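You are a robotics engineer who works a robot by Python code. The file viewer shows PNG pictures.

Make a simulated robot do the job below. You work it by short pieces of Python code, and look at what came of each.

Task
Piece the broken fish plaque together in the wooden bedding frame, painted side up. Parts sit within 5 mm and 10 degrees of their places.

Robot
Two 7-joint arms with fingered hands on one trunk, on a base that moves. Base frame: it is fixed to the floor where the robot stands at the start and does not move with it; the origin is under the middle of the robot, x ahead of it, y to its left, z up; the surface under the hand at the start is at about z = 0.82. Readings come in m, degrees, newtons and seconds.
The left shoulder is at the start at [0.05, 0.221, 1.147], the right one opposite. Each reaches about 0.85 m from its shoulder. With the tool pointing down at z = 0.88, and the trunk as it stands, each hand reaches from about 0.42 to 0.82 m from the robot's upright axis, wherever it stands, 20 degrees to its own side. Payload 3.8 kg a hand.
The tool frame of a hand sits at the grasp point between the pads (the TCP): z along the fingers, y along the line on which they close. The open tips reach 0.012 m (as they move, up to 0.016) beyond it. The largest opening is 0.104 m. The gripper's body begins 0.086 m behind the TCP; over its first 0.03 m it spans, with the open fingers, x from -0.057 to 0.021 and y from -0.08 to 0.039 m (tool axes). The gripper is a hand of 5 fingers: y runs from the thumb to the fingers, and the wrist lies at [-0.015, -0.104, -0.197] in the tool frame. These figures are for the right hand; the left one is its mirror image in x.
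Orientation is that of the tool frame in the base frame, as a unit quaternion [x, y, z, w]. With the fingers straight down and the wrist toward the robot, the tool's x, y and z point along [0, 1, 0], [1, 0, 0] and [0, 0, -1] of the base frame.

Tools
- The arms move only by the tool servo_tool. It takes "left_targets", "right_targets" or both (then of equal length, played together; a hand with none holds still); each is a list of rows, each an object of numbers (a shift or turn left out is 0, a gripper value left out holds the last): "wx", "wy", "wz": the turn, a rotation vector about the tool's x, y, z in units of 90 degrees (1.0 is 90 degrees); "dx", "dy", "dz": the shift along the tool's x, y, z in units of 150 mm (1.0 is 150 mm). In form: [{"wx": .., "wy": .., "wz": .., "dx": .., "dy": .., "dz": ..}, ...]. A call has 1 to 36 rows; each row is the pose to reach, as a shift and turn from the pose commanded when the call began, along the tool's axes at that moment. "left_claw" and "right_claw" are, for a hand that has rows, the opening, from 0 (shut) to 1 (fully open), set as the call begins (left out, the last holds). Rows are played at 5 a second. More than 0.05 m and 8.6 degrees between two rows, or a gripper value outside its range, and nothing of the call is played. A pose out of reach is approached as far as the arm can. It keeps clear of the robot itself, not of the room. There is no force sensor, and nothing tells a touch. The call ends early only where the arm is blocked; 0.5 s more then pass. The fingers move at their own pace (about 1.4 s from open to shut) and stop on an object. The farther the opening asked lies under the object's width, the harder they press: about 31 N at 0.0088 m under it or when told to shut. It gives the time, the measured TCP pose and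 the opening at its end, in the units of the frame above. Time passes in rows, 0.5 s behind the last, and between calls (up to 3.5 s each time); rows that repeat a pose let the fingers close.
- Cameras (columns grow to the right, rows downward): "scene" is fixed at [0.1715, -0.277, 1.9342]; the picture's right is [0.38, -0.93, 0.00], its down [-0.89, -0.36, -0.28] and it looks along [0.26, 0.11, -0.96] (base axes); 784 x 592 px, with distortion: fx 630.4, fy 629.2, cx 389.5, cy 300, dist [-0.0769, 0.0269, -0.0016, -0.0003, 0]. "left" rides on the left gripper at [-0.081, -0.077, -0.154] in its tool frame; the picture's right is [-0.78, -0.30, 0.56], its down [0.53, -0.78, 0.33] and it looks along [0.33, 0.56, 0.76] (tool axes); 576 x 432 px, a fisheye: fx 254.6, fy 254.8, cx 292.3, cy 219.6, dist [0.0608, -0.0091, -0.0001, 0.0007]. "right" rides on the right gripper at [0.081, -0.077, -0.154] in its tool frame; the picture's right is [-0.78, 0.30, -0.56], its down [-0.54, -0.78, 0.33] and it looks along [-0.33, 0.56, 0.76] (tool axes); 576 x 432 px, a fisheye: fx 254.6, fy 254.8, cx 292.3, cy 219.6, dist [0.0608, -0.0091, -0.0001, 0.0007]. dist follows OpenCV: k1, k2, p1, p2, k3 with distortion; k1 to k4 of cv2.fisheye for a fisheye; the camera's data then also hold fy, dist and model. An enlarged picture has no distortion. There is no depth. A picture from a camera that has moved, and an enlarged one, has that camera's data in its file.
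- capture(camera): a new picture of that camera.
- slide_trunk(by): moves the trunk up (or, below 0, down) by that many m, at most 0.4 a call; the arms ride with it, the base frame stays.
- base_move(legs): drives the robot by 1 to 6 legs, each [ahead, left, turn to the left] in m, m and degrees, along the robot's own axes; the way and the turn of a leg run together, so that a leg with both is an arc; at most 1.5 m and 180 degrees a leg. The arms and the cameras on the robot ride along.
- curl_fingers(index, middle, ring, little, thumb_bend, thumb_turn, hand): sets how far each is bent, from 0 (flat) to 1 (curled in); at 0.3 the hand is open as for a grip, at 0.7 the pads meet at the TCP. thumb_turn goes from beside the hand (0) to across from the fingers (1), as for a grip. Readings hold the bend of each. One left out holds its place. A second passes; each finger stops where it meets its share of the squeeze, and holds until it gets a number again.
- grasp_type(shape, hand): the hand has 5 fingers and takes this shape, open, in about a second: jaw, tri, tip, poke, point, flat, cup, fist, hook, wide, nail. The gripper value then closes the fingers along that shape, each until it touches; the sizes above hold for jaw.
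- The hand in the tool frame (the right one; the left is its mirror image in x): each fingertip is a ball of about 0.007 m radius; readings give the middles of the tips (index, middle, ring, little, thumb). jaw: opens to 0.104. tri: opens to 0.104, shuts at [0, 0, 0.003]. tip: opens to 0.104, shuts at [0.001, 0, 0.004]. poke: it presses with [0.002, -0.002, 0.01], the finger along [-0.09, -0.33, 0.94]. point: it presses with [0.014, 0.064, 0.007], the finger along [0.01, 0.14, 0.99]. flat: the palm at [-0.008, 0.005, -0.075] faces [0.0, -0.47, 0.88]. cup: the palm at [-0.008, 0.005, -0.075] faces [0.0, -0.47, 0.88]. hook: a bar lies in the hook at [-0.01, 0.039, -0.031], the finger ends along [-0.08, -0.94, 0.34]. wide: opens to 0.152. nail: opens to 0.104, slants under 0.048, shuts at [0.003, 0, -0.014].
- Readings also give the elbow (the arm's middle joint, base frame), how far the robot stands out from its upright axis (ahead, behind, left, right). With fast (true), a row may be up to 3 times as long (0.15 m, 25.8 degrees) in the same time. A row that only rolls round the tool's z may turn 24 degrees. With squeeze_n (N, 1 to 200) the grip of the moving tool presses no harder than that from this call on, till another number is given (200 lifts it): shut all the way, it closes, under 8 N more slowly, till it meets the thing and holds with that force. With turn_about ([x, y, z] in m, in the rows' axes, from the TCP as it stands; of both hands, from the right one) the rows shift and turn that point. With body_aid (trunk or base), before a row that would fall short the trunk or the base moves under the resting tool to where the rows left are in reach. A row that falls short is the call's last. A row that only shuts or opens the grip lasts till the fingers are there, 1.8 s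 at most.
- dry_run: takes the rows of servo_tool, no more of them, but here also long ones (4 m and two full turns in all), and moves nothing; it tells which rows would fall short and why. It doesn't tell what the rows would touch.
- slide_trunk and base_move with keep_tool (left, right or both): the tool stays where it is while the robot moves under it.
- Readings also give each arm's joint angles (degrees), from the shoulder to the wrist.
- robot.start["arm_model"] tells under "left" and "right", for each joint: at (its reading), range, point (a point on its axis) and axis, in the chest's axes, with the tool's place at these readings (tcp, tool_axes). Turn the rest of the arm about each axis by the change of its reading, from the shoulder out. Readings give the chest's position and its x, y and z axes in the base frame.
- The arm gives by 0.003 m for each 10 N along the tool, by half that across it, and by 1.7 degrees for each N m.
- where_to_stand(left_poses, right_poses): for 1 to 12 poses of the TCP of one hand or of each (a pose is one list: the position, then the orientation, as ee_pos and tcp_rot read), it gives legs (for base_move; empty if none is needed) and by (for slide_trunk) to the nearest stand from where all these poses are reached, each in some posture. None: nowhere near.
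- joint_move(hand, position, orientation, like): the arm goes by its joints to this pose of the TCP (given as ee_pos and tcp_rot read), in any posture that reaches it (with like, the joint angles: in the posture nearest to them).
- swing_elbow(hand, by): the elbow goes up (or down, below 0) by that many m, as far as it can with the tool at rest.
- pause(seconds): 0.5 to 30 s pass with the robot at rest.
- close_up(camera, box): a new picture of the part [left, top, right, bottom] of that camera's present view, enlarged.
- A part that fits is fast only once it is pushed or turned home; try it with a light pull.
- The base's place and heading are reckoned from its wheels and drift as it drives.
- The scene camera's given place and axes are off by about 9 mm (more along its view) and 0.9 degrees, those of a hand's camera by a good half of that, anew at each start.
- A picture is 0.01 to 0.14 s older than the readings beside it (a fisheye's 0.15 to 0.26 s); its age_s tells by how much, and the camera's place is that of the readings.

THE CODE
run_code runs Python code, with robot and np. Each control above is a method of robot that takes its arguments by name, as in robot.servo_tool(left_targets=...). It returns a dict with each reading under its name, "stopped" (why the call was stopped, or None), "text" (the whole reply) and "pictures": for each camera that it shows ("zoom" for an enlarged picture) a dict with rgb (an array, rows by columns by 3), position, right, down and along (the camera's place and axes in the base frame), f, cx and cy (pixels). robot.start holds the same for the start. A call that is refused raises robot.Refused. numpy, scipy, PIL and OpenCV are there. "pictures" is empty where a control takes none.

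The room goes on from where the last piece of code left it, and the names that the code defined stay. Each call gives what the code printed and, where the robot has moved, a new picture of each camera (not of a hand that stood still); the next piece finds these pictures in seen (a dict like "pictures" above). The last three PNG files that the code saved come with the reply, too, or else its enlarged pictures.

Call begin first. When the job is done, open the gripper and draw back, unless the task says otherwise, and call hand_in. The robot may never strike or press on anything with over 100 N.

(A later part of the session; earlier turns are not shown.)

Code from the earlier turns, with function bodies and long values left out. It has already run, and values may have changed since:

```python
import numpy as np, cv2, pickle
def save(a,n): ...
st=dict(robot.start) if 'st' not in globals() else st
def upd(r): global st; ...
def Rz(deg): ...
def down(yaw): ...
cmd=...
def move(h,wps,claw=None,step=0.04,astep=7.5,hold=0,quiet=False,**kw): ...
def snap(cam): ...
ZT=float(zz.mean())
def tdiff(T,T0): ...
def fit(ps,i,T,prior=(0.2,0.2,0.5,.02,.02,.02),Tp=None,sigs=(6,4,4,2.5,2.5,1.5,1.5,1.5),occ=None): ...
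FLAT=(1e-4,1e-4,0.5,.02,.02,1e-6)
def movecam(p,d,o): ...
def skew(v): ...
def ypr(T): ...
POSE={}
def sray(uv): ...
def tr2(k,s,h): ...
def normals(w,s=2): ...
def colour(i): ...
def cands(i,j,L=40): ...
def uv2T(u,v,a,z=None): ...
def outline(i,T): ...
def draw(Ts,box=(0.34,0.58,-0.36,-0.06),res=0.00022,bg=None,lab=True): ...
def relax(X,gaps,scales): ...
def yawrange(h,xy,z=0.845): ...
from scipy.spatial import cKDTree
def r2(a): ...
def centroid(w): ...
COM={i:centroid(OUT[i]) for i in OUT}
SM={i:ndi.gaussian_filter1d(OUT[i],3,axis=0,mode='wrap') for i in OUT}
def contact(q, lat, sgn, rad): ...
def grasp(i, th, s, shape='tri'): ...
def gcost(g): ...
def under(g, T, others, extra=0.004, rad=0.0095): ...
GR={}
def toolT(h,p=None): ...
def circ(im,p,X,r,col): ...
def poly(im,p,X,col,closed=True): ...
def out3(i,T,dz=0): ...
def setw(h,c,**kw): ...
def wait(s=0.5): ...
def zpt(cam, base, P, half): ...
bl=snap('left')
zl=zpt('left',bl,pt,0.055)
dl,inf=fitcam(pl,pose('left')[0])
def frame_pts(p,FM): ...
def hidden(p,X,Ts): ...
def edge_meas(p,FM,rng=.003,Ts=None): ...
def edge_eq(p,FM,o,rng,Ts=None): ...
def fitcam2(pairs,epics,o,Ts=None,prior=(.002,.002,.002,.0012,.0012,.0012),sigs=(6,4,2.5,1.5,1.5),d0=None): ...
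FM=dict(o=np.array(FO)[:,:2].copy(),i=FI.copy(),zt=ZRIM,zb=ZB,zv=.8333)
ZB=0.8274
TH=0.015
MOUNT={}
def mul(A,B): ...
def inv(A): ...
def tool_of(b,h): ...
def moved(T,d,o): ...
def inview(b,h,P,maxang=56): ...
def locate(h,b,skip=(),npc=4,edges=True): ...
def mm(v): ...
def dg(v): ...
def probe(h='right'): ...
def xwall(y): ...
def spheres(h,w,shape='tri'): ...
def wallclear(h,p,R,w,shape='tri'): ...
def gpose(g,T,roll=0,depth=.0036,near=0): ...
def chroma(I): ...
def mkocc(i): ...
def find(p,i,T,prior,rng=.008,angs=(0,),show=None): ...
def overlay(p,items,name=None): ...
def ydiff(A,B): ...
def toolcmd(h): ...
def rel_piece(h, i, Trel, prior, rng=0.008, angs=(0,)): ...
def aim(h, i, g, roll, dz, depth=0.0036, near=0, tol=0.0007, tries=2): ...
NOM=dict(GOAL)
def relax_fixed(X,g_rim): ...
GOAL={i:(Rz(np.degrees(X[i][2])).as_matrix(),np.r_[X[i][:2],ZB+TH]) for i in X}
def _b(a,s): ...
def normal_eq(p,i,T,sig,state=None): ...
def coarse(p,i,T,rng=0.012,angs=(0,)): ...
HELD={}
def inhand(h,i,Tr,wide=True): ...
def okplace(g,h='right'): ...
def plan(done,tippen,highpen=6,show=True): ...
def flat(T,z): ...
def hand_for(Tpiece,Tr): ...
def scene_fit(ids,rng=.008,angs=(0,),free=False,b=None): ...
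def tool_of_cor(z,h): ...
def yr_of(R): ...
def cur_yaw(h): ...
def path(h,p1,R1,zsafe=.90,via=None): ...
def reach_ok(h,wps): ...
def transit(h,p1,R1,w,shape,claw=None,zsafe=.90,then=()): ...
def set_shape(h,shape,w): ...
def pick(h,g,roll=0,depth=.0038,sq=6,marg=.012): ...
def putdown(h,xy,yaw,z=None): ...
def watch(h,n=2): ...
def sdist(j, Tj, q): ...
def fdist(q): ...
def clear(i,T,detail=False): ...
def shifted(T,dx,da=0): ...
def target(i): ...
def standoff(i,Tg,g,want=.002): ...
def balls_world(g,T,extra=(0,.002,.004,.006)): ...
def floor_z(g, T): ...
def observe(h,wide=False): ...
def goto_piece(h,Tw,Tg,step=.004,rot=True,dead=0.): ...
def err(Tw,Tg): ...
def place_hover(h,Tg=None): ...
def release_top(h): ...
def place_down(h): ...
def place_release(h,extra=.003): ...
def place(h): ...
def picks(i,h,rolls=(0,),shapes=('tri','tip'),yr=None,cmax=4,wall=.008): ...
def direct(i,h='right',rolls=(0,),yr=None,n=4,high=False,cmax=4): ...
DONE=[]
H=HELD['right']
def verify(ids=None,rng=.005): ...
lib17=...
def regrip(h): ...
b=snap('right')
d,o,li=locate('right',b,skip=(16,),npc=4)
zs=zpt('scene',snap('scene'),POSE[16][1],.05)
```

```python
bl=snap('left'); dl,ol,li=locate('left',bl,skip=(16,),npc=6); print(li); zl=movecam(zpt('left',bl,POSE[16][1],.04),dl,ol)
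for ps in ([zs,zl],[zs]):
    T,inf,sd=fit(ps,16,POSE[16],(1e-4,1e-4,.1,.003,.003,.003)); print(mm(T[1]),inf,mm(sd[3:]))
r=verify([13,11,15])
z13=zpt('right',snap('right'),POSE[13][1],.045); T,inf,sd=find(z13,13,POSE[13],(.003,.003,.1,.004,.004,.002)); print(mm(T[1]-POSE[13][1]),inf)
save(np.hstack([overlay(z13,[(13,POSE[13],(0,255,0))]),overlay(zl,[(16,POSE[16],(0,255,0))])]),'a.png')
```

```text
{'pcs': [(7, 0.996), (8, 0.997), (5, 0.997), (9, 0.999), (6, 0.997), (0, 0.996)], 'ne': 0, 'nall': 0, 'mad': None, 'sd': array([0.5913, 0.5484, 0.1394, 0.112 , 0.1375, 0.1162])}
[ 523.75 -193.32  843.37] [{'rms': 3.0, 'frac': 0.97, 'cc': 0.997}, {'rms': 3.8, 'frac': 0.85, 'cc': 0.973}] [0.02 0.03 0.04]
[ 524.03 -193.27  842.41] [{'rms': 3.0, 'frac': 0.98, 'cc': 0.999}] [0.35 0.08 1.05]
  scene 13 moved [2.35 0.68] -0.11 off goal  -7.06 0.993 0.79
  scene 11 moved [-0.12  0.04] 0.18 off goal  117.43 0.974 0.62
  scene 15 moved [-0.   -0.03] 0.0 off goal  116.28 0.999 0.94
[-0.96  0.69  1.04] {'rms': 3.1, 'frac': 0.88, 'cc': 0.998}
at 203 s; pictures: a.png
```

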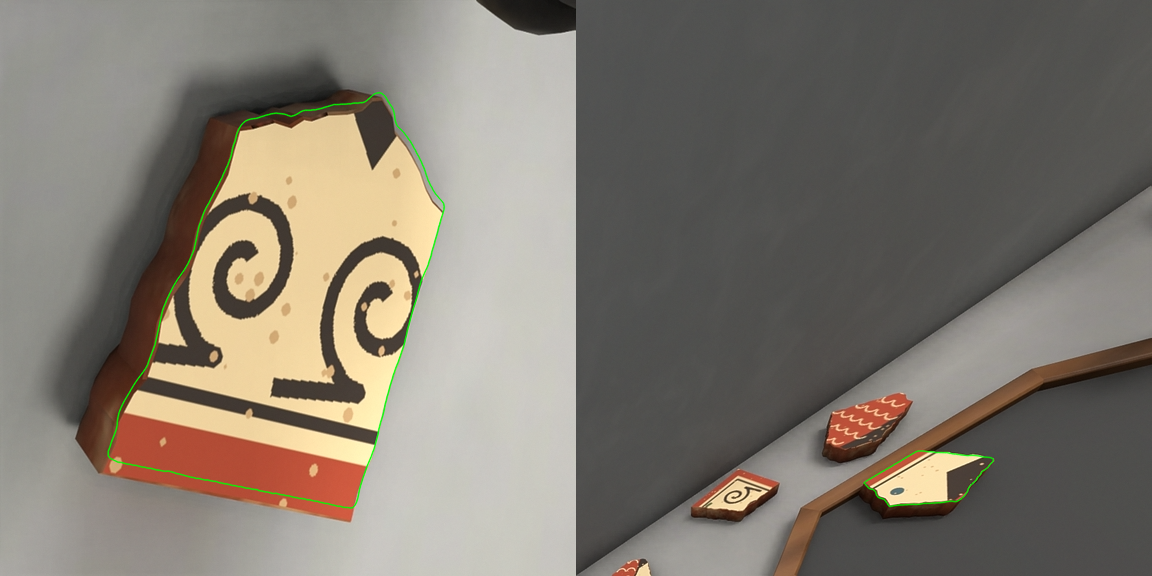

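```python
ZB=0.8283
GOAL={j:(T[0],np.r_[T[1][:2],ZB+TH]) for j,T in GOAL.items()}; NOM={j:(T[0],np.r_[T[1][:2],ZB+TH]) for j,T in NOM.items()}
POSE[16]=(POSE[16][0],np.array([.52376,-.19332,ZB+TH]))
lib18=r'''
def place_release(h,extra=.002):
    H=HELD[h]; i=H['i']; regrip(h); g=H['g']; z1=H['z']; im1=overlay(z1,[(i,H['Tw'],(0,255,0))])
    setw(h,(max(g['w'],g.get('wopen',0))+extra)/.104); wait(.5); print(' opened to',st[h+'_gripper_width'],'of',round(g['w'],4))
    b=snap(h); d,o,li=locate(h,b,skip=(i,),npc=2); z=movecam(zpt(h,b,H['Tw'][1],.048),d,o)
    T,inf,sd=find(z,i,flat(H['Tw'],ZB+TH),(.05,.05,.1,.004,.004,.004),.006,(-4,0,4))
    print(' released: off target',err(T,H['Tg']),inf,clear(i,T,True))
    save(np.hstack([im1,overlay(z,[(i,T,(0,255,0))])]),'put.png')
    POSE[i]=flat(T,ZB+TH); HELD.pop(h); DONE.append(i)
    if abs(T[1][2]-ZB-TH)>.0012 or ypr(T)[1]>1.5: print(' NOT FLAT'); return False
    retreat(h); return True
def retreat(h):
    move(h,(cmd[h][0]+[0,0,.014],cmd[h][1]),quiet=True,step=.004); move(h,(np.r_[cmd[h][0][:2],.9],cmd[h][1]),quiet=True,step=.02)
def place(h):
    regrip(h); place_hover(h); place_down(h); return place_release(h)
def worst4(g):
    q=(SM[g['i']]-COM[g['i']])@r2(np.radians(g['th'])); w=0
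    for ds in (-.004,-.003,.003,.004):
        cs=[contact(q,g['s']+ds,-1,.008)]+([contact(q,g['s']+ds,1,.007)] if g['shape']=='tip' else [])
        w=max([w]+[90 if c is None else abs(c[1]) for c in cs])
    return w
def ckpt(): pickle.dump(dict(POSE=POSE,GOAL=GOAL,NOM=NOM,DONE=DONE,FM=FM,MOUNT=MOUNT,HELD={k:{a:b for a,b in v.items() if a in('i','g','Tr')} for k,v in HELD.items()}),open('state.pkl','wb'))
'''
open('lib18.py','w').write(lib18); exec(lib18)
for j in range(18):
    for gg in GR[j]: gg['w4']=worst4(gg); gg['c']=gcost(gg)+(gg['w4']/22)**2
print(place('right')); ckpt()
```

```text
grip now th -22.6 s 3.01 [5, 5, 19] w 46.06 open to 52.96
target [ 0.02 -0.61  0.  ] -0.0 {'rim': 0.47, 16: 0.85} standoff [-2.12 -2.12] {'rim': 2.46, 16: 1.93} fingers over rim 835.4
 in hand: moved [-0.12  0.05  0.16] turned [ 0.19  0.52 -0.39] tilt 0.55 {'rms': 4.7, 'frac': 0.77, 'cc': 0.988} sd [0.29 0.48 0.78] w 0.0401
  locate [(16, 0.995), (4, 0.996), (3, 0.998)] 320 0.04 sd [0.03 0.04 0.03] true-cmd [-0.5  -1.07 -1.02]
 hover err (array([-0.48, -1.2 , -1.2 ]), np.float64(0.39), np.float64(0.82)) {'rim': 2.84, 16: 2.88}
 release gap 3.65
 in hand: moved [-0.04 -0.05  0.02] turned [-0.09  0.3  -0.1 ] tilt 0.09 {'rms': 4.7, 'frac': 0.77, 'cc': 0.987} sd [0.28 0.49 0.76] w 0.0401
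  locate [(16, 0.995), (4, 0.992), (3, 0.998)] 325 0.04 sd [0.03 0.03 0.03] true-cmd [ 0.42 -0.77 -0.16]
 down err (array([0.88, 0.28, 0.84]), np.float64(0.19), np.float64(0.3)) {'rim': 1.64, 16: 1.98}
 in hand: moved [-0.06 -0.06 -0.02] turned [-0.07 -0.09  0.09] tilt 0.32 {'rms': 4.8, 'frac': 0.76, 'cc': 0.987} sd [0.19 0.33 0.52] w 0.0399
  locate [(16, 0.996), (4, 0.994), (3, 0.999)] 325 0.05 sd [0.03 0.03 0.03] true-cmd [ 0.   -1.19  0.77]
 home err (array([-0.48, -0.47,  0.96]), np.float64(0.04), np.float64(0.16)) {'rim': 0.94, 16: 1.06}
 in hand: moved [-0.13 -0.17 -0.05] turned [-0.18 -0.03 -0.07] tilt 0.39 {'rms': 4.8, 'frac': 0.76, 'cc': 0.987} sd [0.19 0.33 0.52] w 0.0402
  locate [(16, 0.996), (4, 0.994), (3, 0.998)] 320 0.05 sd [0.03 0.03 0.03] true-cmd [ 0.17 -0.77  1.44]
 home err (array([-0.02,  0.32,  0.72]), np.float64(0.1), np.float64(0.3)) {'rim': 0.55, 16: 0.51}
 grip now th -23.1 s 3.33 [6, 6, 17] w 45.84 open to 53.04
 opened to 0.0558 of 0.0458
 released: off target (array([-1.  , -0.87,  0.17]), np.float64(1.81), np.float64(0.41)) {'rms': 4.6, 'frac': 0.77, 'cc': 0.985} {'rim': 0.84, 16: 0.75}
True
at 215 s; pictures: scene, right, put.png
```

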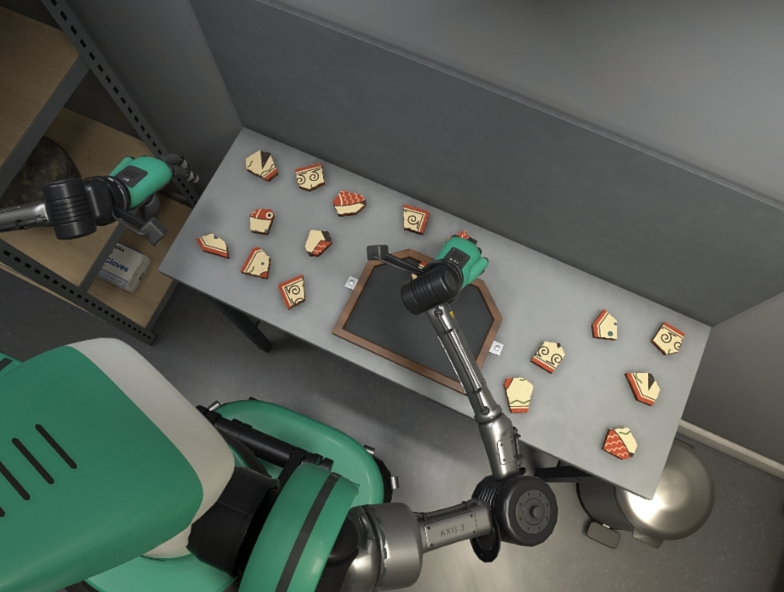

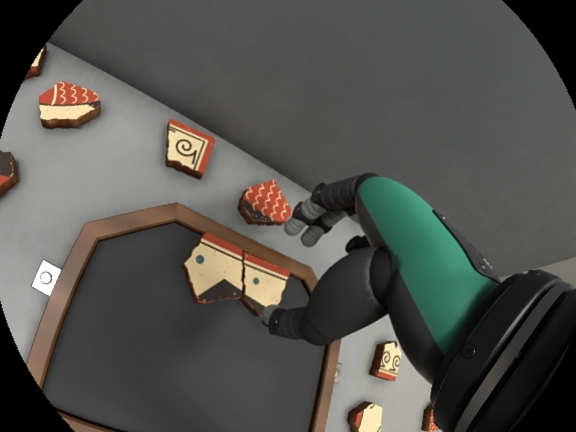

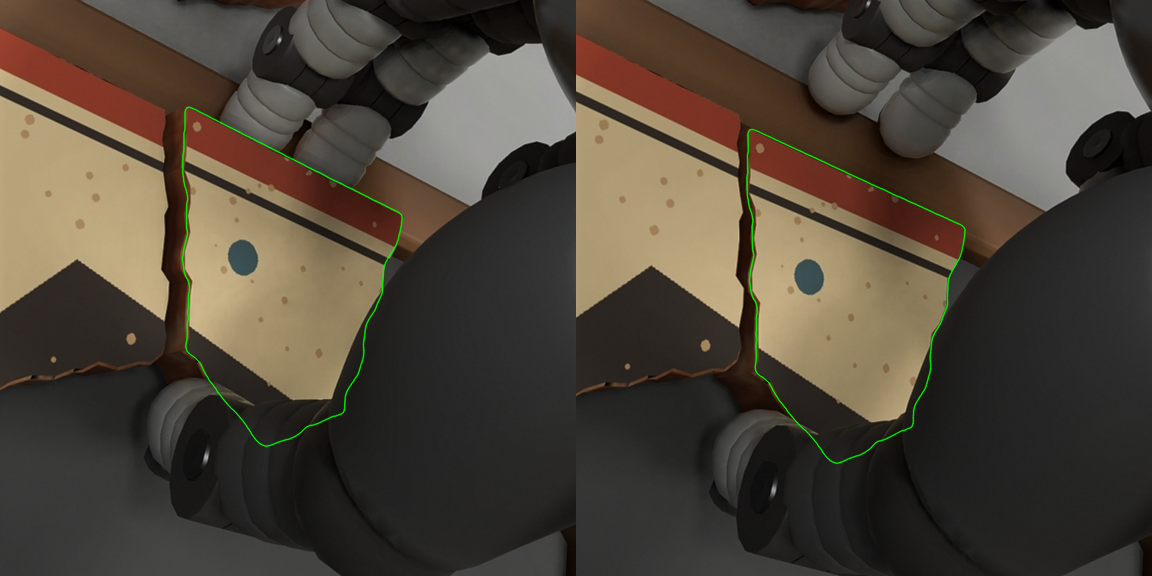

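```python
lib19=r'''
def release_top(h):
    H=HELD[h]; below=H['Tw'][1][2]-(H['Tt'][1][2]-.0118)
    return max(ZB+TH+.0003,H['fz']+.0004+below)
def measure(h,ids,show='m.png'):
    wait(.5); b=snap(h); d,o,li=locate(h,b,skip=ids,npc=3); ims=[]
    assert li['sd'][3:].max()<.5,li
    for j in ids:
        z=movecam(zpt(h,b,POSE[j][1],.045),d,o); T,inf,sd=find(z,j,POSE[j],FLAT,.005,(-3,0,3))
        ok=inf['cc']>.9 and inf['frac']>.25
        print('  seen' if ok else '  NOT SEEN',j,'moved',mm(T[1]-POSE[j][1])[:2],round(ydiff(T,POSE[j]),2),'off goal',mm(T[1]-GOAL[j][1])[:2],round(ydiff(T,GOAL[j]),2),inf['cc'],clear(j,T,True) if j in DONE else '')
        if ok: POSE[j]=T
        ims.append(overlay(z,[(j,POSE[j],(0,255,0))]))
    if show and ims: save(np.hstack(ims),show)
    return moved(tool_of(b,h),d,o)
def push_point(i,dirv,lat=0.):
    # fingertip centre that just touches shard i when coming along dirv, lat to the left of its centre of mass
    T=POSE[i]; dv=np.asarray(dirv,float)/np.linalg.norm(dirv); Rm=np.array([dv,[-dv[1],dv[0]]]).T; c=(T[0]@np.r_[COM[i],0]+T[1])[:2]
    q=(SM[i]@T[0][:2,:2].T+T[1][:2]-c)@Rm; a,ang=contact(q,lat,-1,.007)
    return c+Rm@[a,lat],dv,ang
def poke_to(h,i,dirv,lat,yaw,back=.003,depth=.0045):
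    P,dv,ang=push_point(i,dirv,lat); P0=P-dv*back; print('push',i,'normal off by',round(ang,1))
    for j in DONE:
        if j!=i: assert sdist(j,POSE[j],np.array([P0,P+dv*.002])).min()>.0085,('finger hits',j)
    assert fdist(P0[None])[0]>.008 or depth<.001
    if cmd[h][0][2]<.89: retreat(h)
    if st[h+'_shape']!='poke':
        assert wallclear(h,cmd[h][0],cmd[h][1].as_matrix(),.104)>.01
        upd(robot.grasp_type(shape='poke',hand=h)); wait(.5)
    tips=[]; tip=np.array(st[h+'_fingertips'][0]); print(' tips',st[h+'_fingertips'])
    R=down(yaw); p=np.r_[P0,ZB+TH-depth]-R.apply(tip)
    transit(h,p+[0,0,.02],R,.03,'tip',then=[(p,R)]); move(h,(p+[0,0,.016],R),quiet=True,step=.015,hold=1)
    Tt=measure(h,[i]); e=Tt[1]-cmd[h][0]; print(' true-cmd',mm(e)); move(h,(p-e,R),quiet=True,step=.004,hold=1)
    return dv
def advance(h,dv,dist,ids):
    move(h,(cmd[h][0]+np.r_[dv,0]*dist,cmd[h][1]),quiet=True,step=.0008,hold=1); return measure(h,ids)
def back_off(h,dv):
    move(h,(cmd[h][0]-np.r_[dv,0]*.003,cmd[h][1]),quiet=True,step=.003); retreat(h)
'''
open('lib19.py','w').write(lib19); exec(lib19)
measure('right',[10,16])
dv=poke_to('right',10,[0.75,0.66],0.0,10)
advance('right',dv,.004,[10,16])
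```

```text
seen 10 moved [-0.02 -0.14] 0.01 off goal [-1.   -1.62] 1.82 0.993 {'rim': 0.84, 16: 0.88}
  seen 16 moved [-0.09  0.  ] 0.02 off goal [-0.02 -0.52] 0.06 0.998 {'rim': 0.57, 10: 0.9}
push 10 normal off by -5.8
 tips [[0.003, 0.0007, 0.0034], [-0.009, -0.0039, -0.0471], [-0.0248, -0.0067, -0.0548], [-0.0373, -0.0083, -0.0611], [0.0064, -0.0031, -0.0418]]
  seen 10 moved [0.03 0.02] -0.0 off goal [-0.97 -1.6 ] 1.81 0.998 {'rim': 0.82, 16: 0.89}
 true-cmd [ 0.43  0.25 -0.97]
  seen 10 moved [1.63 2.5 ] -1.76 off goal [0.66 0.9 ] 0.05 0.996 {'rim': -0.06, 16: -0.4}
  seen 16 moved [0.04 0.01] -0.01 off goal [ 0.02 -0.51] 0.04 0.998 {'rim': 0.54, 10: -0.41}
at 223 s; pictures: scene, right, m.png
```

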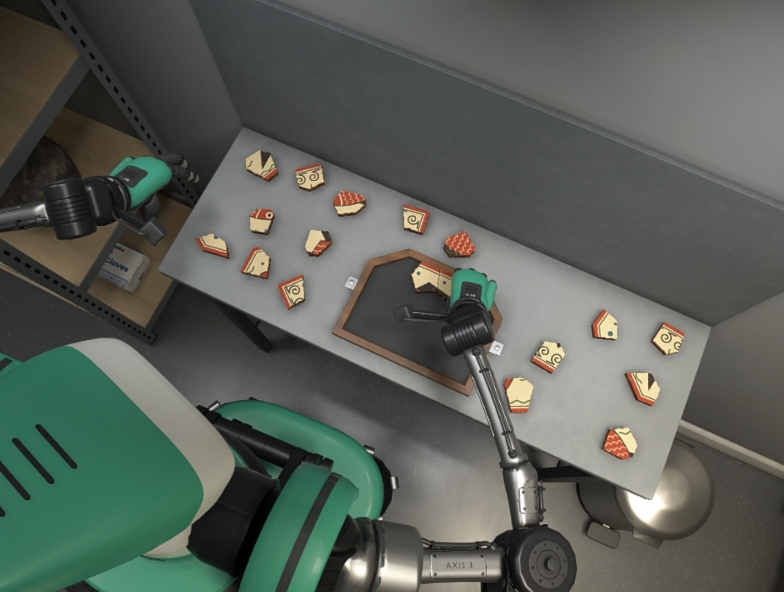

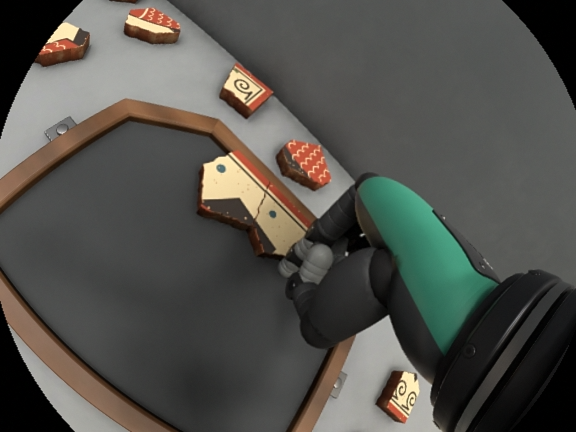

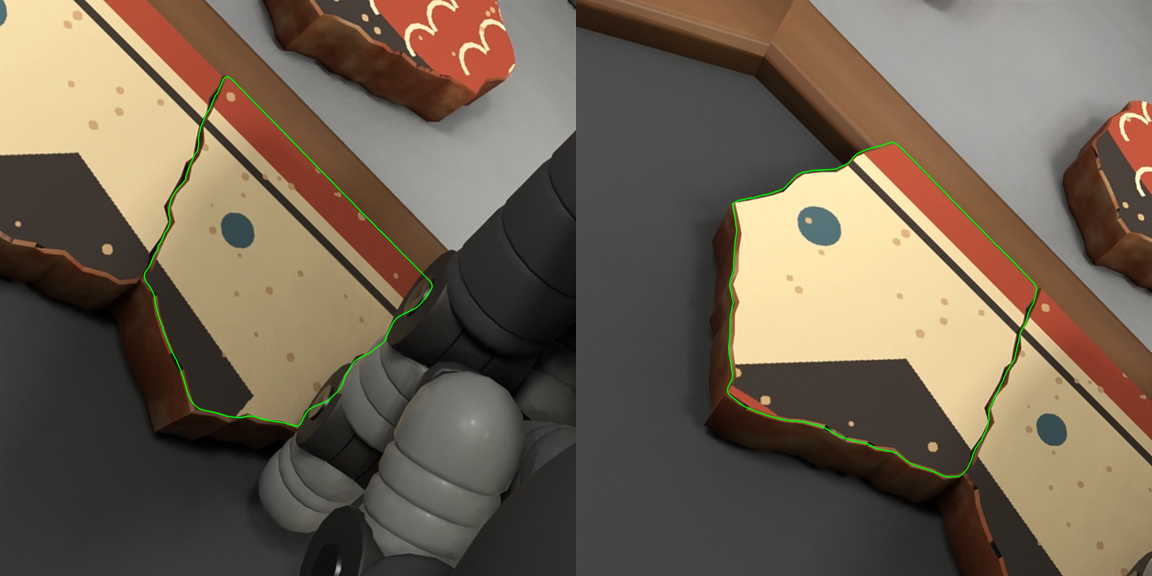

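```python
back_off('right',dv); ckpt()
opts=direct(4,rolls=(0,-10,10,-15,15,-20,20,-30),n=6,cmax=5)
P2=plan(DONE,0.3)
```

```text
4 tip th 100 s 3 c 1.2 [-3, 3] w 58 roll -15 pick 100 place -78 wall 9 hit [2, 5, 6]
   4 tip th 280 s -3 c 1.2 [-3, 3] w 58 roll 15 pick -80 place 102 wall 12 hit [2, 5, 6]
   4 tip th 84 s -2 c 2.3 [-7, 4] w 56 roll -10 pick 84 place -94 wall 9 hit [5, 6, 17]
28.937054 [4, 0, 3, 1, 17, 15, 14, 9, 12, 2, 13, 11, 8, 7, 6, 5]
  4 tip yaw 90 pickyaw -92 c 0.9 w 57 over [] hit [2, 5, 6, 17]
  0 tri yaw 27 pickyaw 4 c 0.9 w 50 over [] hit [3, 6, 14, 17]
  3 tri yaw -90 pickyaw 8 c 0.4 w 46 over [] hit [1]
  1 tip yaw 3 pickyaw -136 c 0.4 w 47 over [] hit [17]
  17 tri yaw -38 pickyaw 88 c 0.3 w 53 over [] hit [6, 13]
  15 tri yaw -88 pickyaw 28 c 0.9 w 62 over [] hit [2, 5]
  14 tri yaw 88 pickyaw -48 c 0.3 w 44 over [] hit [6, 11]
  9 tri yaw -92 pickyaw -132 c 0.2 w 48 over [] hit [12]
  12 tip yaw -12 pickyaw 160 c 0.6 w 49 over [] hit [2]
  2 tip yaw 30 pickyaw 76 c 1.1 w 52 over [] hit [5, 13]
  13 tri yaw 82 pickyaw 75 c 0.2 w 43 over [1, 12] hit [1, 12]
  11 tip yaw -13 pickyaw 104 c 0.5 w 44 over [] hit [6]
  8 tri yaw 95 pickyaw 96 c 0.8 w 44 over [] hit [5]
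  7 tri yaw 32 pickyaw -180 c 0.5 w 33 over [] hit [5]
  6 tip yaw 27 pickyaw 132 c 0.6 w 52 over [0, 10, 11, 17] hit [0, 10, 11, 17]
  5 tri yaw 22 pickyaw -168 c 0.4 w 48 over [2, 7] hit [2, 7]
at 226 s; pictures: scene, right
```

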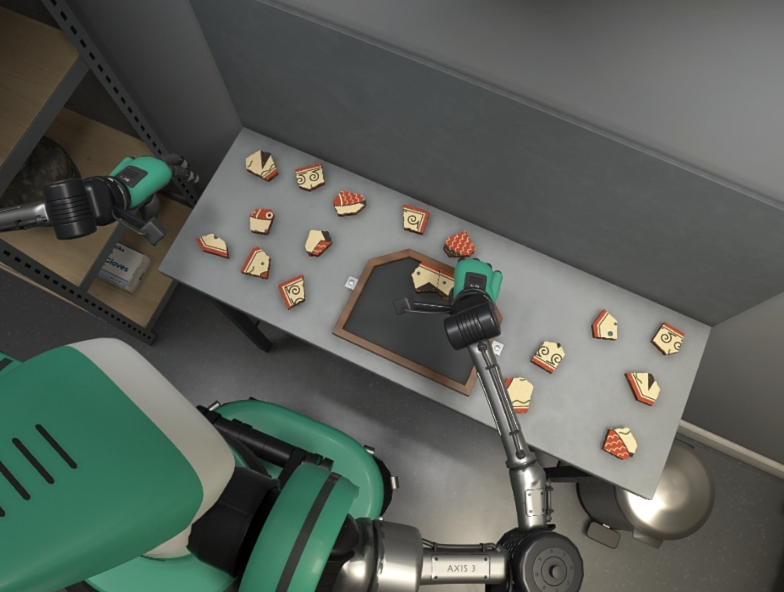

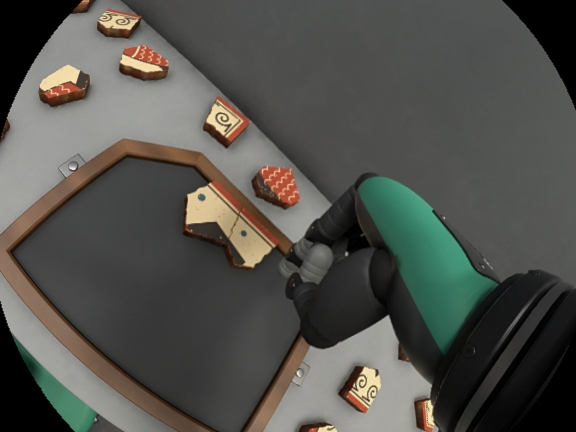

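```python
pick('right',grasp(4,100,0.003,'tip'),roll=-20,sq=5); regrip('right'); print(st['right_elbow'])
```

```text
pick 4 tip yaw 100 roll -20 wall 26.06
 aim dz 0.02 err [-0.77  2.76  1.02] yaw err 0.02 {'rms': 7.3, 'frac': 0.79, 'cc': 0.99}
 aim dz 0.02 err [0.41 0.07 0.55] yaw err 0.03 {'rms': 7.3, 'frac': 0.78, 'cc': 0.991}
 aim dz 0 err [ 0.77 -0.15  0.83] yaw err -0.03 {'rms': 11.9, 'frac': 0.81, 'cc': 0.982}
 aim dz 0 err [ 0.82 -0.15 -0.41] yaw err -0.04 {'rms': 12.7, 'frac': 0.81, 'cc': 0.979}
 aim dz 0 err [ 0.12 -0.49  0.06] yaw err -0.07 {'rms': 13.4, 'frac': 0.81, 'cc': 0.978}
 in hand: moved [-2.99 -2.88  1.3 ] turned [-1.98  2.58 -7.94] tilt 2.72 {'rms': 13.5, 'frac': 0.78, 'cc': 0.977} sd [0.5  0.4  0.48] w 0.0497
 grip now th 91.9 s 6.09 [6, 24] w 56.23 open to 61.47
[0.2491, -0.3977, 1.021]
at 241 s; pictures: scene, right, pick.png
```

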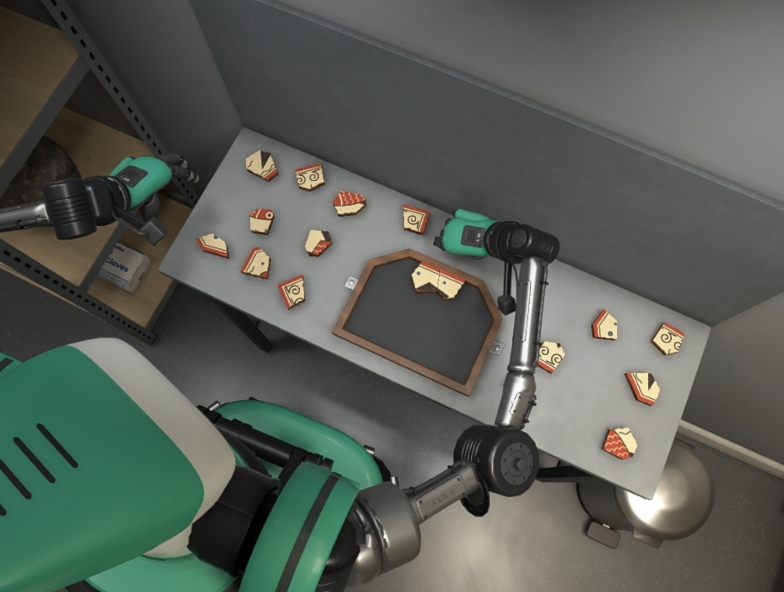

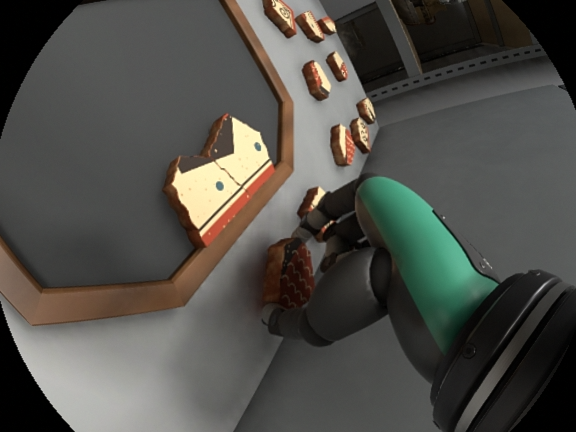

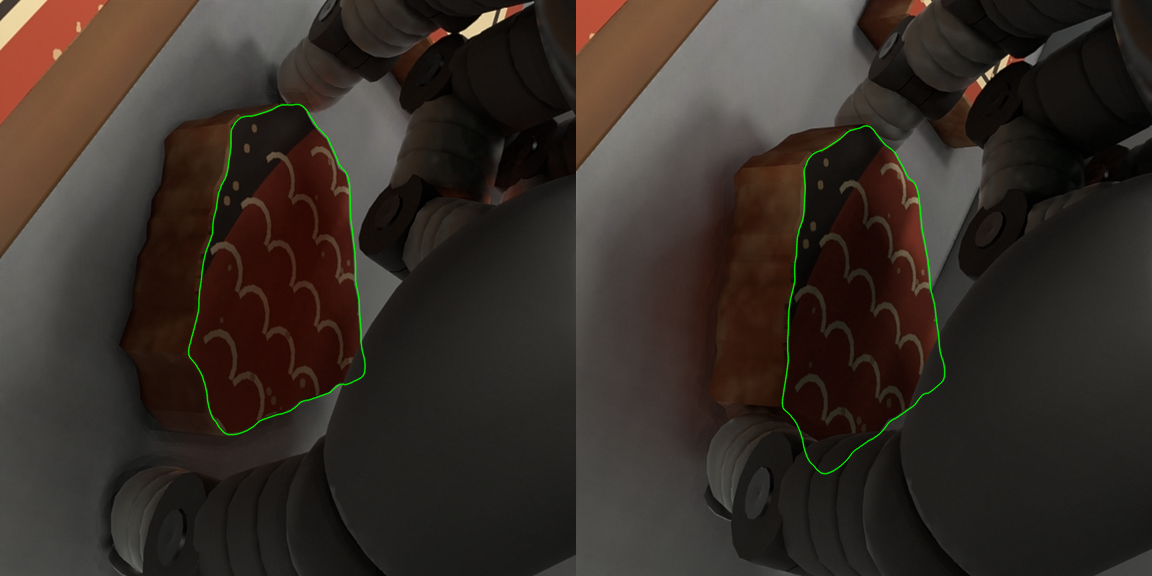

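```python
T_before=HELD['right']['Tr']; watch('right',2); regrip('right')
if np.abs(tdiff(HELD['right']['Tr'],T_before)[:3]).max()<.04:
    Tw=place_hover('right'); H=HELD['right']; save(overlay(H['z'],[(4,H['Tw'],(0,255,0)),(4,flat(H['Tg'],ZB),(0,200,255))]),'a.png'); print(st['right_elbow'])
```

```text
in hand: moved [-0.02  0.03  0.07] turned [-0.05  0.02 -0.03] tilt 2.73 {'rms': 13.5, 'frac': 0.77, 'cc': 0.978} sd [0.5  0.4  0.48] w 0.0497
 in hand: moved [-0.  0.  0.] turned [-0.01  0.01 -0.  ] tilt 2.73 {'rms': 12.5, 'frac': 0.77, 'cc': 0.979} sd [0.47 0.38 0.45] w 0.0497
[[0.0003, 0.03, 0.0038], [-0.009, -0.0022, -0.0566], [-0.0247, -0.0053, -0.0636], [-0.0368, -0.0058, -0.0686], [-0.0002, -0.0346, 0.0024]]
 grip now th 91.8 s 6.14 [6, 24] w 56.19 open to 61.34
target [-0.09 -0.05  0.  ] -0.16 {'rim': 42.86, 16: 0.89, 10: 1.44} standoff [-1.5  0. ] {'rim': 44.36, 16: 2.09, 10: 2.62} fingers over bed 830.3
 path out of reach None right hand would fall short: row 28, 29 (row 28: joint 6, 7 at its end (1 is at the shoulder); short by 0.002 m and 76.0 degrees; another posture of the arm rea
 path out of reach (0.47, np.float64(-0.2140645850970817)) right hand would fall short: row 16, 17 (row 16: joint 6, 7 at its end (1 is at the shoulder); short by 0.001 m and 73.0 degrees; another posture of the arm rea
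 path out of reach (0.47, np.float64(-0.23157461628524154)) right hand would fall short: row 16, 17 (row 16: joint 6, 7 at its end (1 is at the shoulder); short by 0.001 m and 76.0 degrees; another posture of the arm rea
 path out of reach (0.46, -0.2) right hand would fall short: row 17, 18 (row 17: joint 6, 7 at its end (1 is at the shoulder); short by 0.007 m and 75.0 degrees; another posture of the arm rea
Traceback (most recent call last):
  File "code52", line 4, in <module>
    Tw=place_hover('right'); H=HELD['right']; save(overlay(H['z'],[(4,H['Tw'],(0,255,0)),(4,flat(H['Tg'],ZB),(0,200,255))]),'a.png'); print(st['right_elbow'])
RuntimeError: no path
at 249 s; pictures: scene, 964_zoom.png, 967_zoom.png
```

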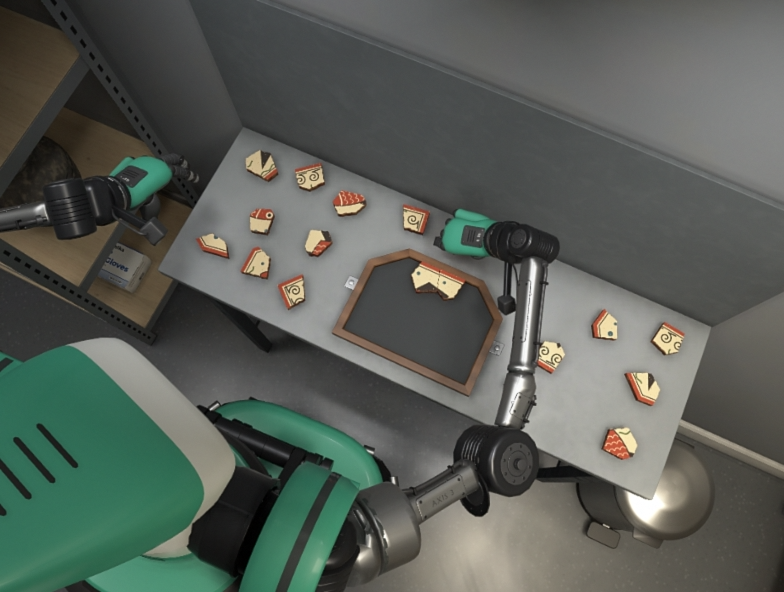

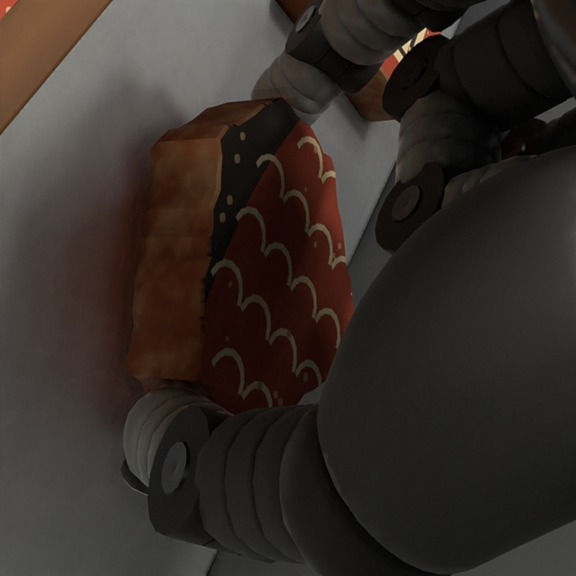

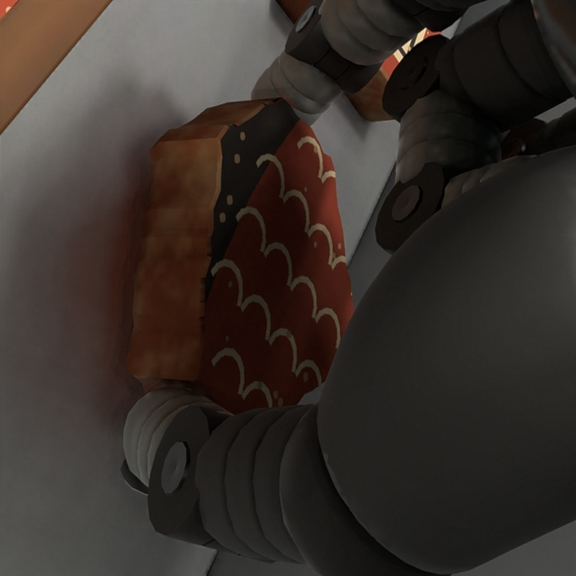

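```python
lib20=r'''
def putdown(h,xy,yaw):
    H=HELD[h]; i=H['i']; regrip(h); g=H['g']; inb=fdist(np.array([xy]))[0]>0; z=ZB+TH if inb else ZT; Tg=(Rz(yaw).as_matrix(),np.r_[xy,z])
    for j,Tj in POSE.items(): assert cKDTree(outline(j,Tj)).query(outline(i,Tg))[0].min()>.006 and np.linalg.norm(Tj[1][:2]-xy)>.04,j
    assert not under(g,Tg,POSE,extra=.007,rad=.011)
    if inb: assert fdist(outline(i,Tg)).min()>.005 and fdist(balls_world(g,Tg)).min()>.011
    else: assert fdist(outline(i,Tg)).max()<-.022 and fdist(balls_world(g,Tg)).max()<-.028
    p,R=hand_for(Tg,H['Tr']); assert wallclear(h,p,R.as_matrix(),g['w']+.014,g['shape'])>.003
    transit(h,p+[0,0,.012],R,g['w'],g['shape'],then=[(p,R)])
    move(h,(p+[0,0,.008],R),quiet=True,step=.02,hold=1)
    Tw=observe(h,True); goto_piece(h,Tw,shifted(Tg,[0,0,.0006]),step=.003); regrip(h); g=H['g']
    setw(h,(max(g['w'],g.get('wopen',0))+.005)/.104); HELD.pop(h); POSE[i]=Tg
    wait(.5); retreat(h); measure(h,[i]); ckpt()
def listg(i,n=10,avoid=()):
    out=[]
    for g in sorted(GR[i],key=lambda g:g['c']):
        if g['hit']&set(avoid): continue
        if not any(o['shape']==g['shape'] and abs((o['th']-g['th']+180)%360-180)<14 for o in out): out.append(g)
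    for g in out[:n]: print('  ',g['shape'],'th',g['th'],'s',round(g['s']*1e3),'c',round(g['c'],1),g['ang'],'w4',round(g['w4']),'w',round(g['w']*1e3),'place yaw',round(g['yaw']),'hit',sorted(g['hit']))
'''
open('lib20.py','w').write(lib20); exec(lib20)
listg(4,8); print(); listg(4,8,DONE)
putdown('right',[0.425,-0.205],-100)
```

```text
tip th 140 s 0 c 0.5 [10, 3] w4 8 w 51 place yaw -38 hit [2, 10]
   tip th 324 s 1 c 0.5 [-9, -2] w4 7 w 51 place yaw 146 hit [2, 10]
   tri th 320 s 0 c 0.6 [6, -5, -9] w4 7 w 51 place yaw 142 hit [2, 10]
   tip th 268 s 2 c 0.9 [-3, 0] w4 17 w 57 place yaw 90 hit [2, 5, 6, 17]
   tip th 88 s -2 c 1.0 [0, 3] w4 18 w 57 place yaw -90 hit [2, 5, 6, 17]
   tip th 308 s 0 c 1.1 [5, -8] w4 17 w 53 place yaw 130 hit [2, 6, 10]
   tri th 140 s -1 c 1.1 [10, -8, 6] w4 6 w 51 place yaw -38 hit [2, 6, 10, 16]
   tip th 40 s 0 c 1.3 [-2, 11] w4 18 w 44 place yaw -138 hit [16, 17]

   tip th 268 s 2 c 0.9 [-3, 0] w4 17 w 57 place yaw 90 hit [2, 5, 6, 17]
   tip th 88 s -2 c 1.0 [0, 3] w4 18 w 57 place yaw -90 hit [2, 5, 6, 17]
   tip th 104 s 1 c 3.1 [-8, -14] w4 28 w 58 place yaw -74 hit [2, 5, 6]
   tip th 284 s -1 c 3.7 [16, 10] w4 28 w 58 place yaw 106 hit [2, 5, 6]
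   tri th 72 s -2 c 4.1 [14, -25, 13] w4 11 w 51 place yaw -106 hit [5, 6, 17]
   tip th 248 s 5 c 5.2 [-10, 25] w4 28 w 50 place yaw 70 hit [5, 17]
   tip th 68 s -5 c 5.3 [-20, 12] w4 28 w 50 place yaw -110 hit [5, 17]
   tri th 296 s 7 c 6.9 [18, 26, 19] w4 26 w 50 place yaw 118 hit [2, 5, 6]
 grip now th 91.8 s 6.14 [6, 24] w 56.19 open to 61.34
 in hand: moved [-0.2  -0.15  0.96] turned [-0.17  3.88 -0.61] tilt 3.86 {'rms': 3.0, 'frac': 0.8, 'cc': 0.996} sd [0.06 0.16 0.11] w 0.0492
  locate [(16, 0.98), (3, 0.949)] 1075 0.07 sd [0.02 0.03 0.04] true-cmd [-0.53  0.72  0.63]
 grip now th 91.2 s 6.47 [6, 26] w 55.84 open to 61.07
  seen 4 moved [ 0.74 -0.73] 0.52 off goal [-53.52   7.21] 78.25 0.998
at 261 s; pictures: scene, right, m.png
```

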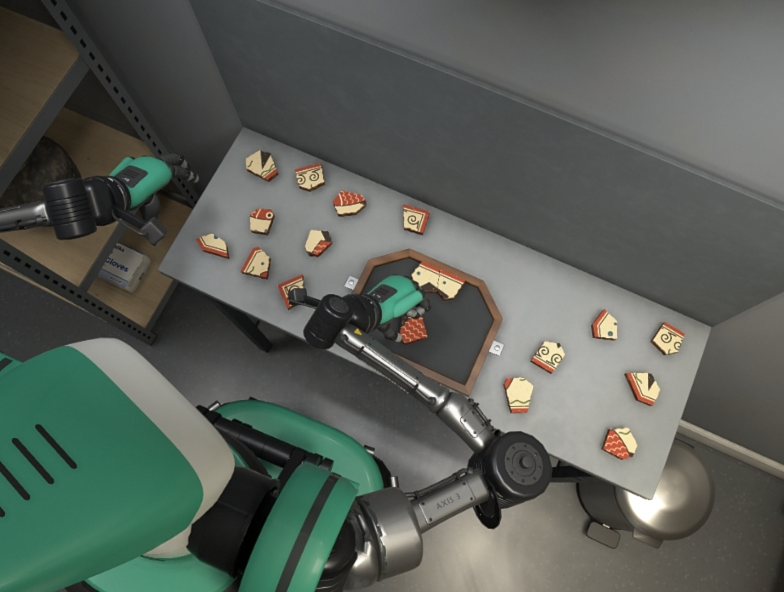

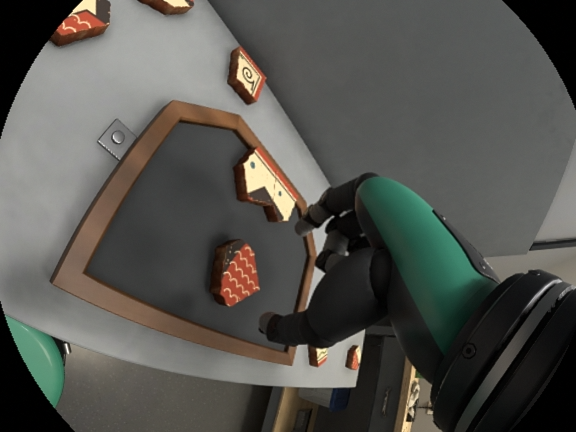

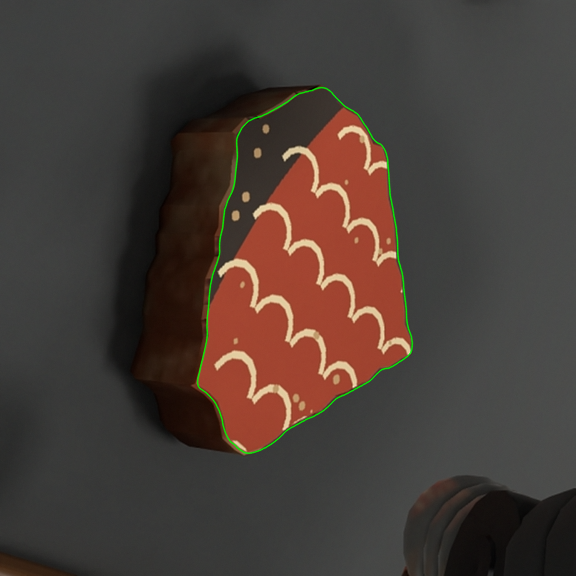

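```python
gg=grasp(4,88,-0.002,'tip'); print('rim clearance of open tips',fdist(balls_world(gg,POSE[4],(.0065,))).min())
pick('right',gg,sq=5,marg=.009)
print(place('right')); ckpt()
```

```text
rim clearance of open tips 0.01048009547847793
pick 4 tip yaw -11 roll 0 wall 188.34
 aim dz 0.02 err [-1.14 -1.13  0.72] yaw err 0.22 {'rms': 3.0, 'frac': 0.95, 'cc': 0.998}
 aim dz 0 err [-1.53 -0.62  1.17] yaw err 0.22 {'rms': 3.2, 'frac': 0.82, 'cc': 0.996}
 aim dz 0 err [-0.06 -1.23 -0.17] yaw err 0.2 {'rms': 3.3, 'frac': 0.82, 'cc': 0.995}
 aim dz 0 err [-0.29 -0.2   0.6 ] yaw err 0.21 {'rms': 3.3, 'frac': 0.82, 'cc': 0.995}
 in hand: moved [ 0.09 -0.67  0.56] turned [ 0.09 -0.56 -0.38] tilt 0.57 {'rms': 3.0, 'frac': 0.82, 'cc': 0.997} sd [0.07 0.1  0.17] w 0.0523
 grip now th 87.6 s -2.06 [-2, 0] w 56.56 open to 57.88
target [-0.09 -0.05  0.  ] -0.16 {'rim': 42.86, 16: 0.89, 10: 1.44} standoff [-1.5  0. ] {'rim': 44.36, 16: 2.09, 10: 2.62} fingers over bed 830.3
 in hand: moved [-0.17  0.01  0.31] turned [ 0.03 -0.29 -0.19] tilt 0.29 {'rms': 10.5, 'frac': 0.74, 'cc': 0.983} sd [0.28 0.28 0.56] w 0.0523
  locate [(16, 0.996), (10, 0.988), (3, 0.999)] 480 0.08 sd [0.02 0.04 0.03] true-cmd [-0.75 -1.05 -1.03]
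 hover err (array([-0.92, -1.05, -1.34]), np.float64(0.42), np.float64(0.28)) {'rim': 45.16, 16: 3.29, 10: 2.7}
 release gap 0.3
 in hand: moved [-0.   -0.01 -0.01] turned [-0.01  0.03 -0.02] tilt 0.04 {'rms': 9.9, 'frac': 0.74, 'cc': 0.982} sd [0.27 0.26 0.54] w 0.0523
  locate [(16, 0.997), (10, 0.997), (15, 0.995)] 511 0.09 sd [0.01 0.05 0.05] true-cmd [-1.65  0.03  0.24]
 down err (array([-0.9 ,  1.08,  1.28]), np.float64(-0.09), np.float64(0.25)) {'rim': 45.33, 16: 2.48, 10: 4.02}
 in hand: moved [ 0.    0.   -0.01] turned [ 0.   -0.01 -0.01] tilt 0.22 {'rms': 10.2, 'frac': 0.75, 'cc': 0.983} sd [0.23 0.22 0.45] w 0.0523
  locate [(16, 0.992), (10, 0.979), (15, 0.997)] 511 0.07 sd [0.02 0.06 0.05] true-cmd [-1.22  0.49  0.1 ]
 home err (array([ 0.43,  0.45, -0.13]), np.float64(-0.1), np.float64(0.25)) {'rim': 42.48, 16: 0.38, 10: 1.41}
 in hand: moved [-0.    0.01 -0.03] turned [-0.01  0.14 -0.01] tilt 0.27 {'rms': 10.5, 'frac': 0.75, 'cc': 0.983} sd [0.23 0.23 0.46] w 0.0523
  locate [(16, 0.993), (10, 0.994), (15, 0.996)] 525 0.07 sd [0.02 0.05 0.05] true-cmd [-1.52  0.66 -0.32]
 home err (array([-0.31,  0.17, -0.39]), np.float64(-0.1), np.float64(0.11)) {'rim': 43.2, 16: 1.08, 10: 1.81}
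 grip now th 87.4 s -1.88 [-1, 2] w 56.56 open to 57.84
 opened to 0.0609 of 0.0566
 released: off target (array([-0.25,  0.21, -0.01]), np.float64(-0.07), np.float64(0.14)) {'rms': 10.0, 'frac': 0.76, 'cc': 0.982} {'rim': 43.13, 16: 1.0, 10: 1.78}
True
at 286 s; pictures: scene, right, pick.png, put.png
```

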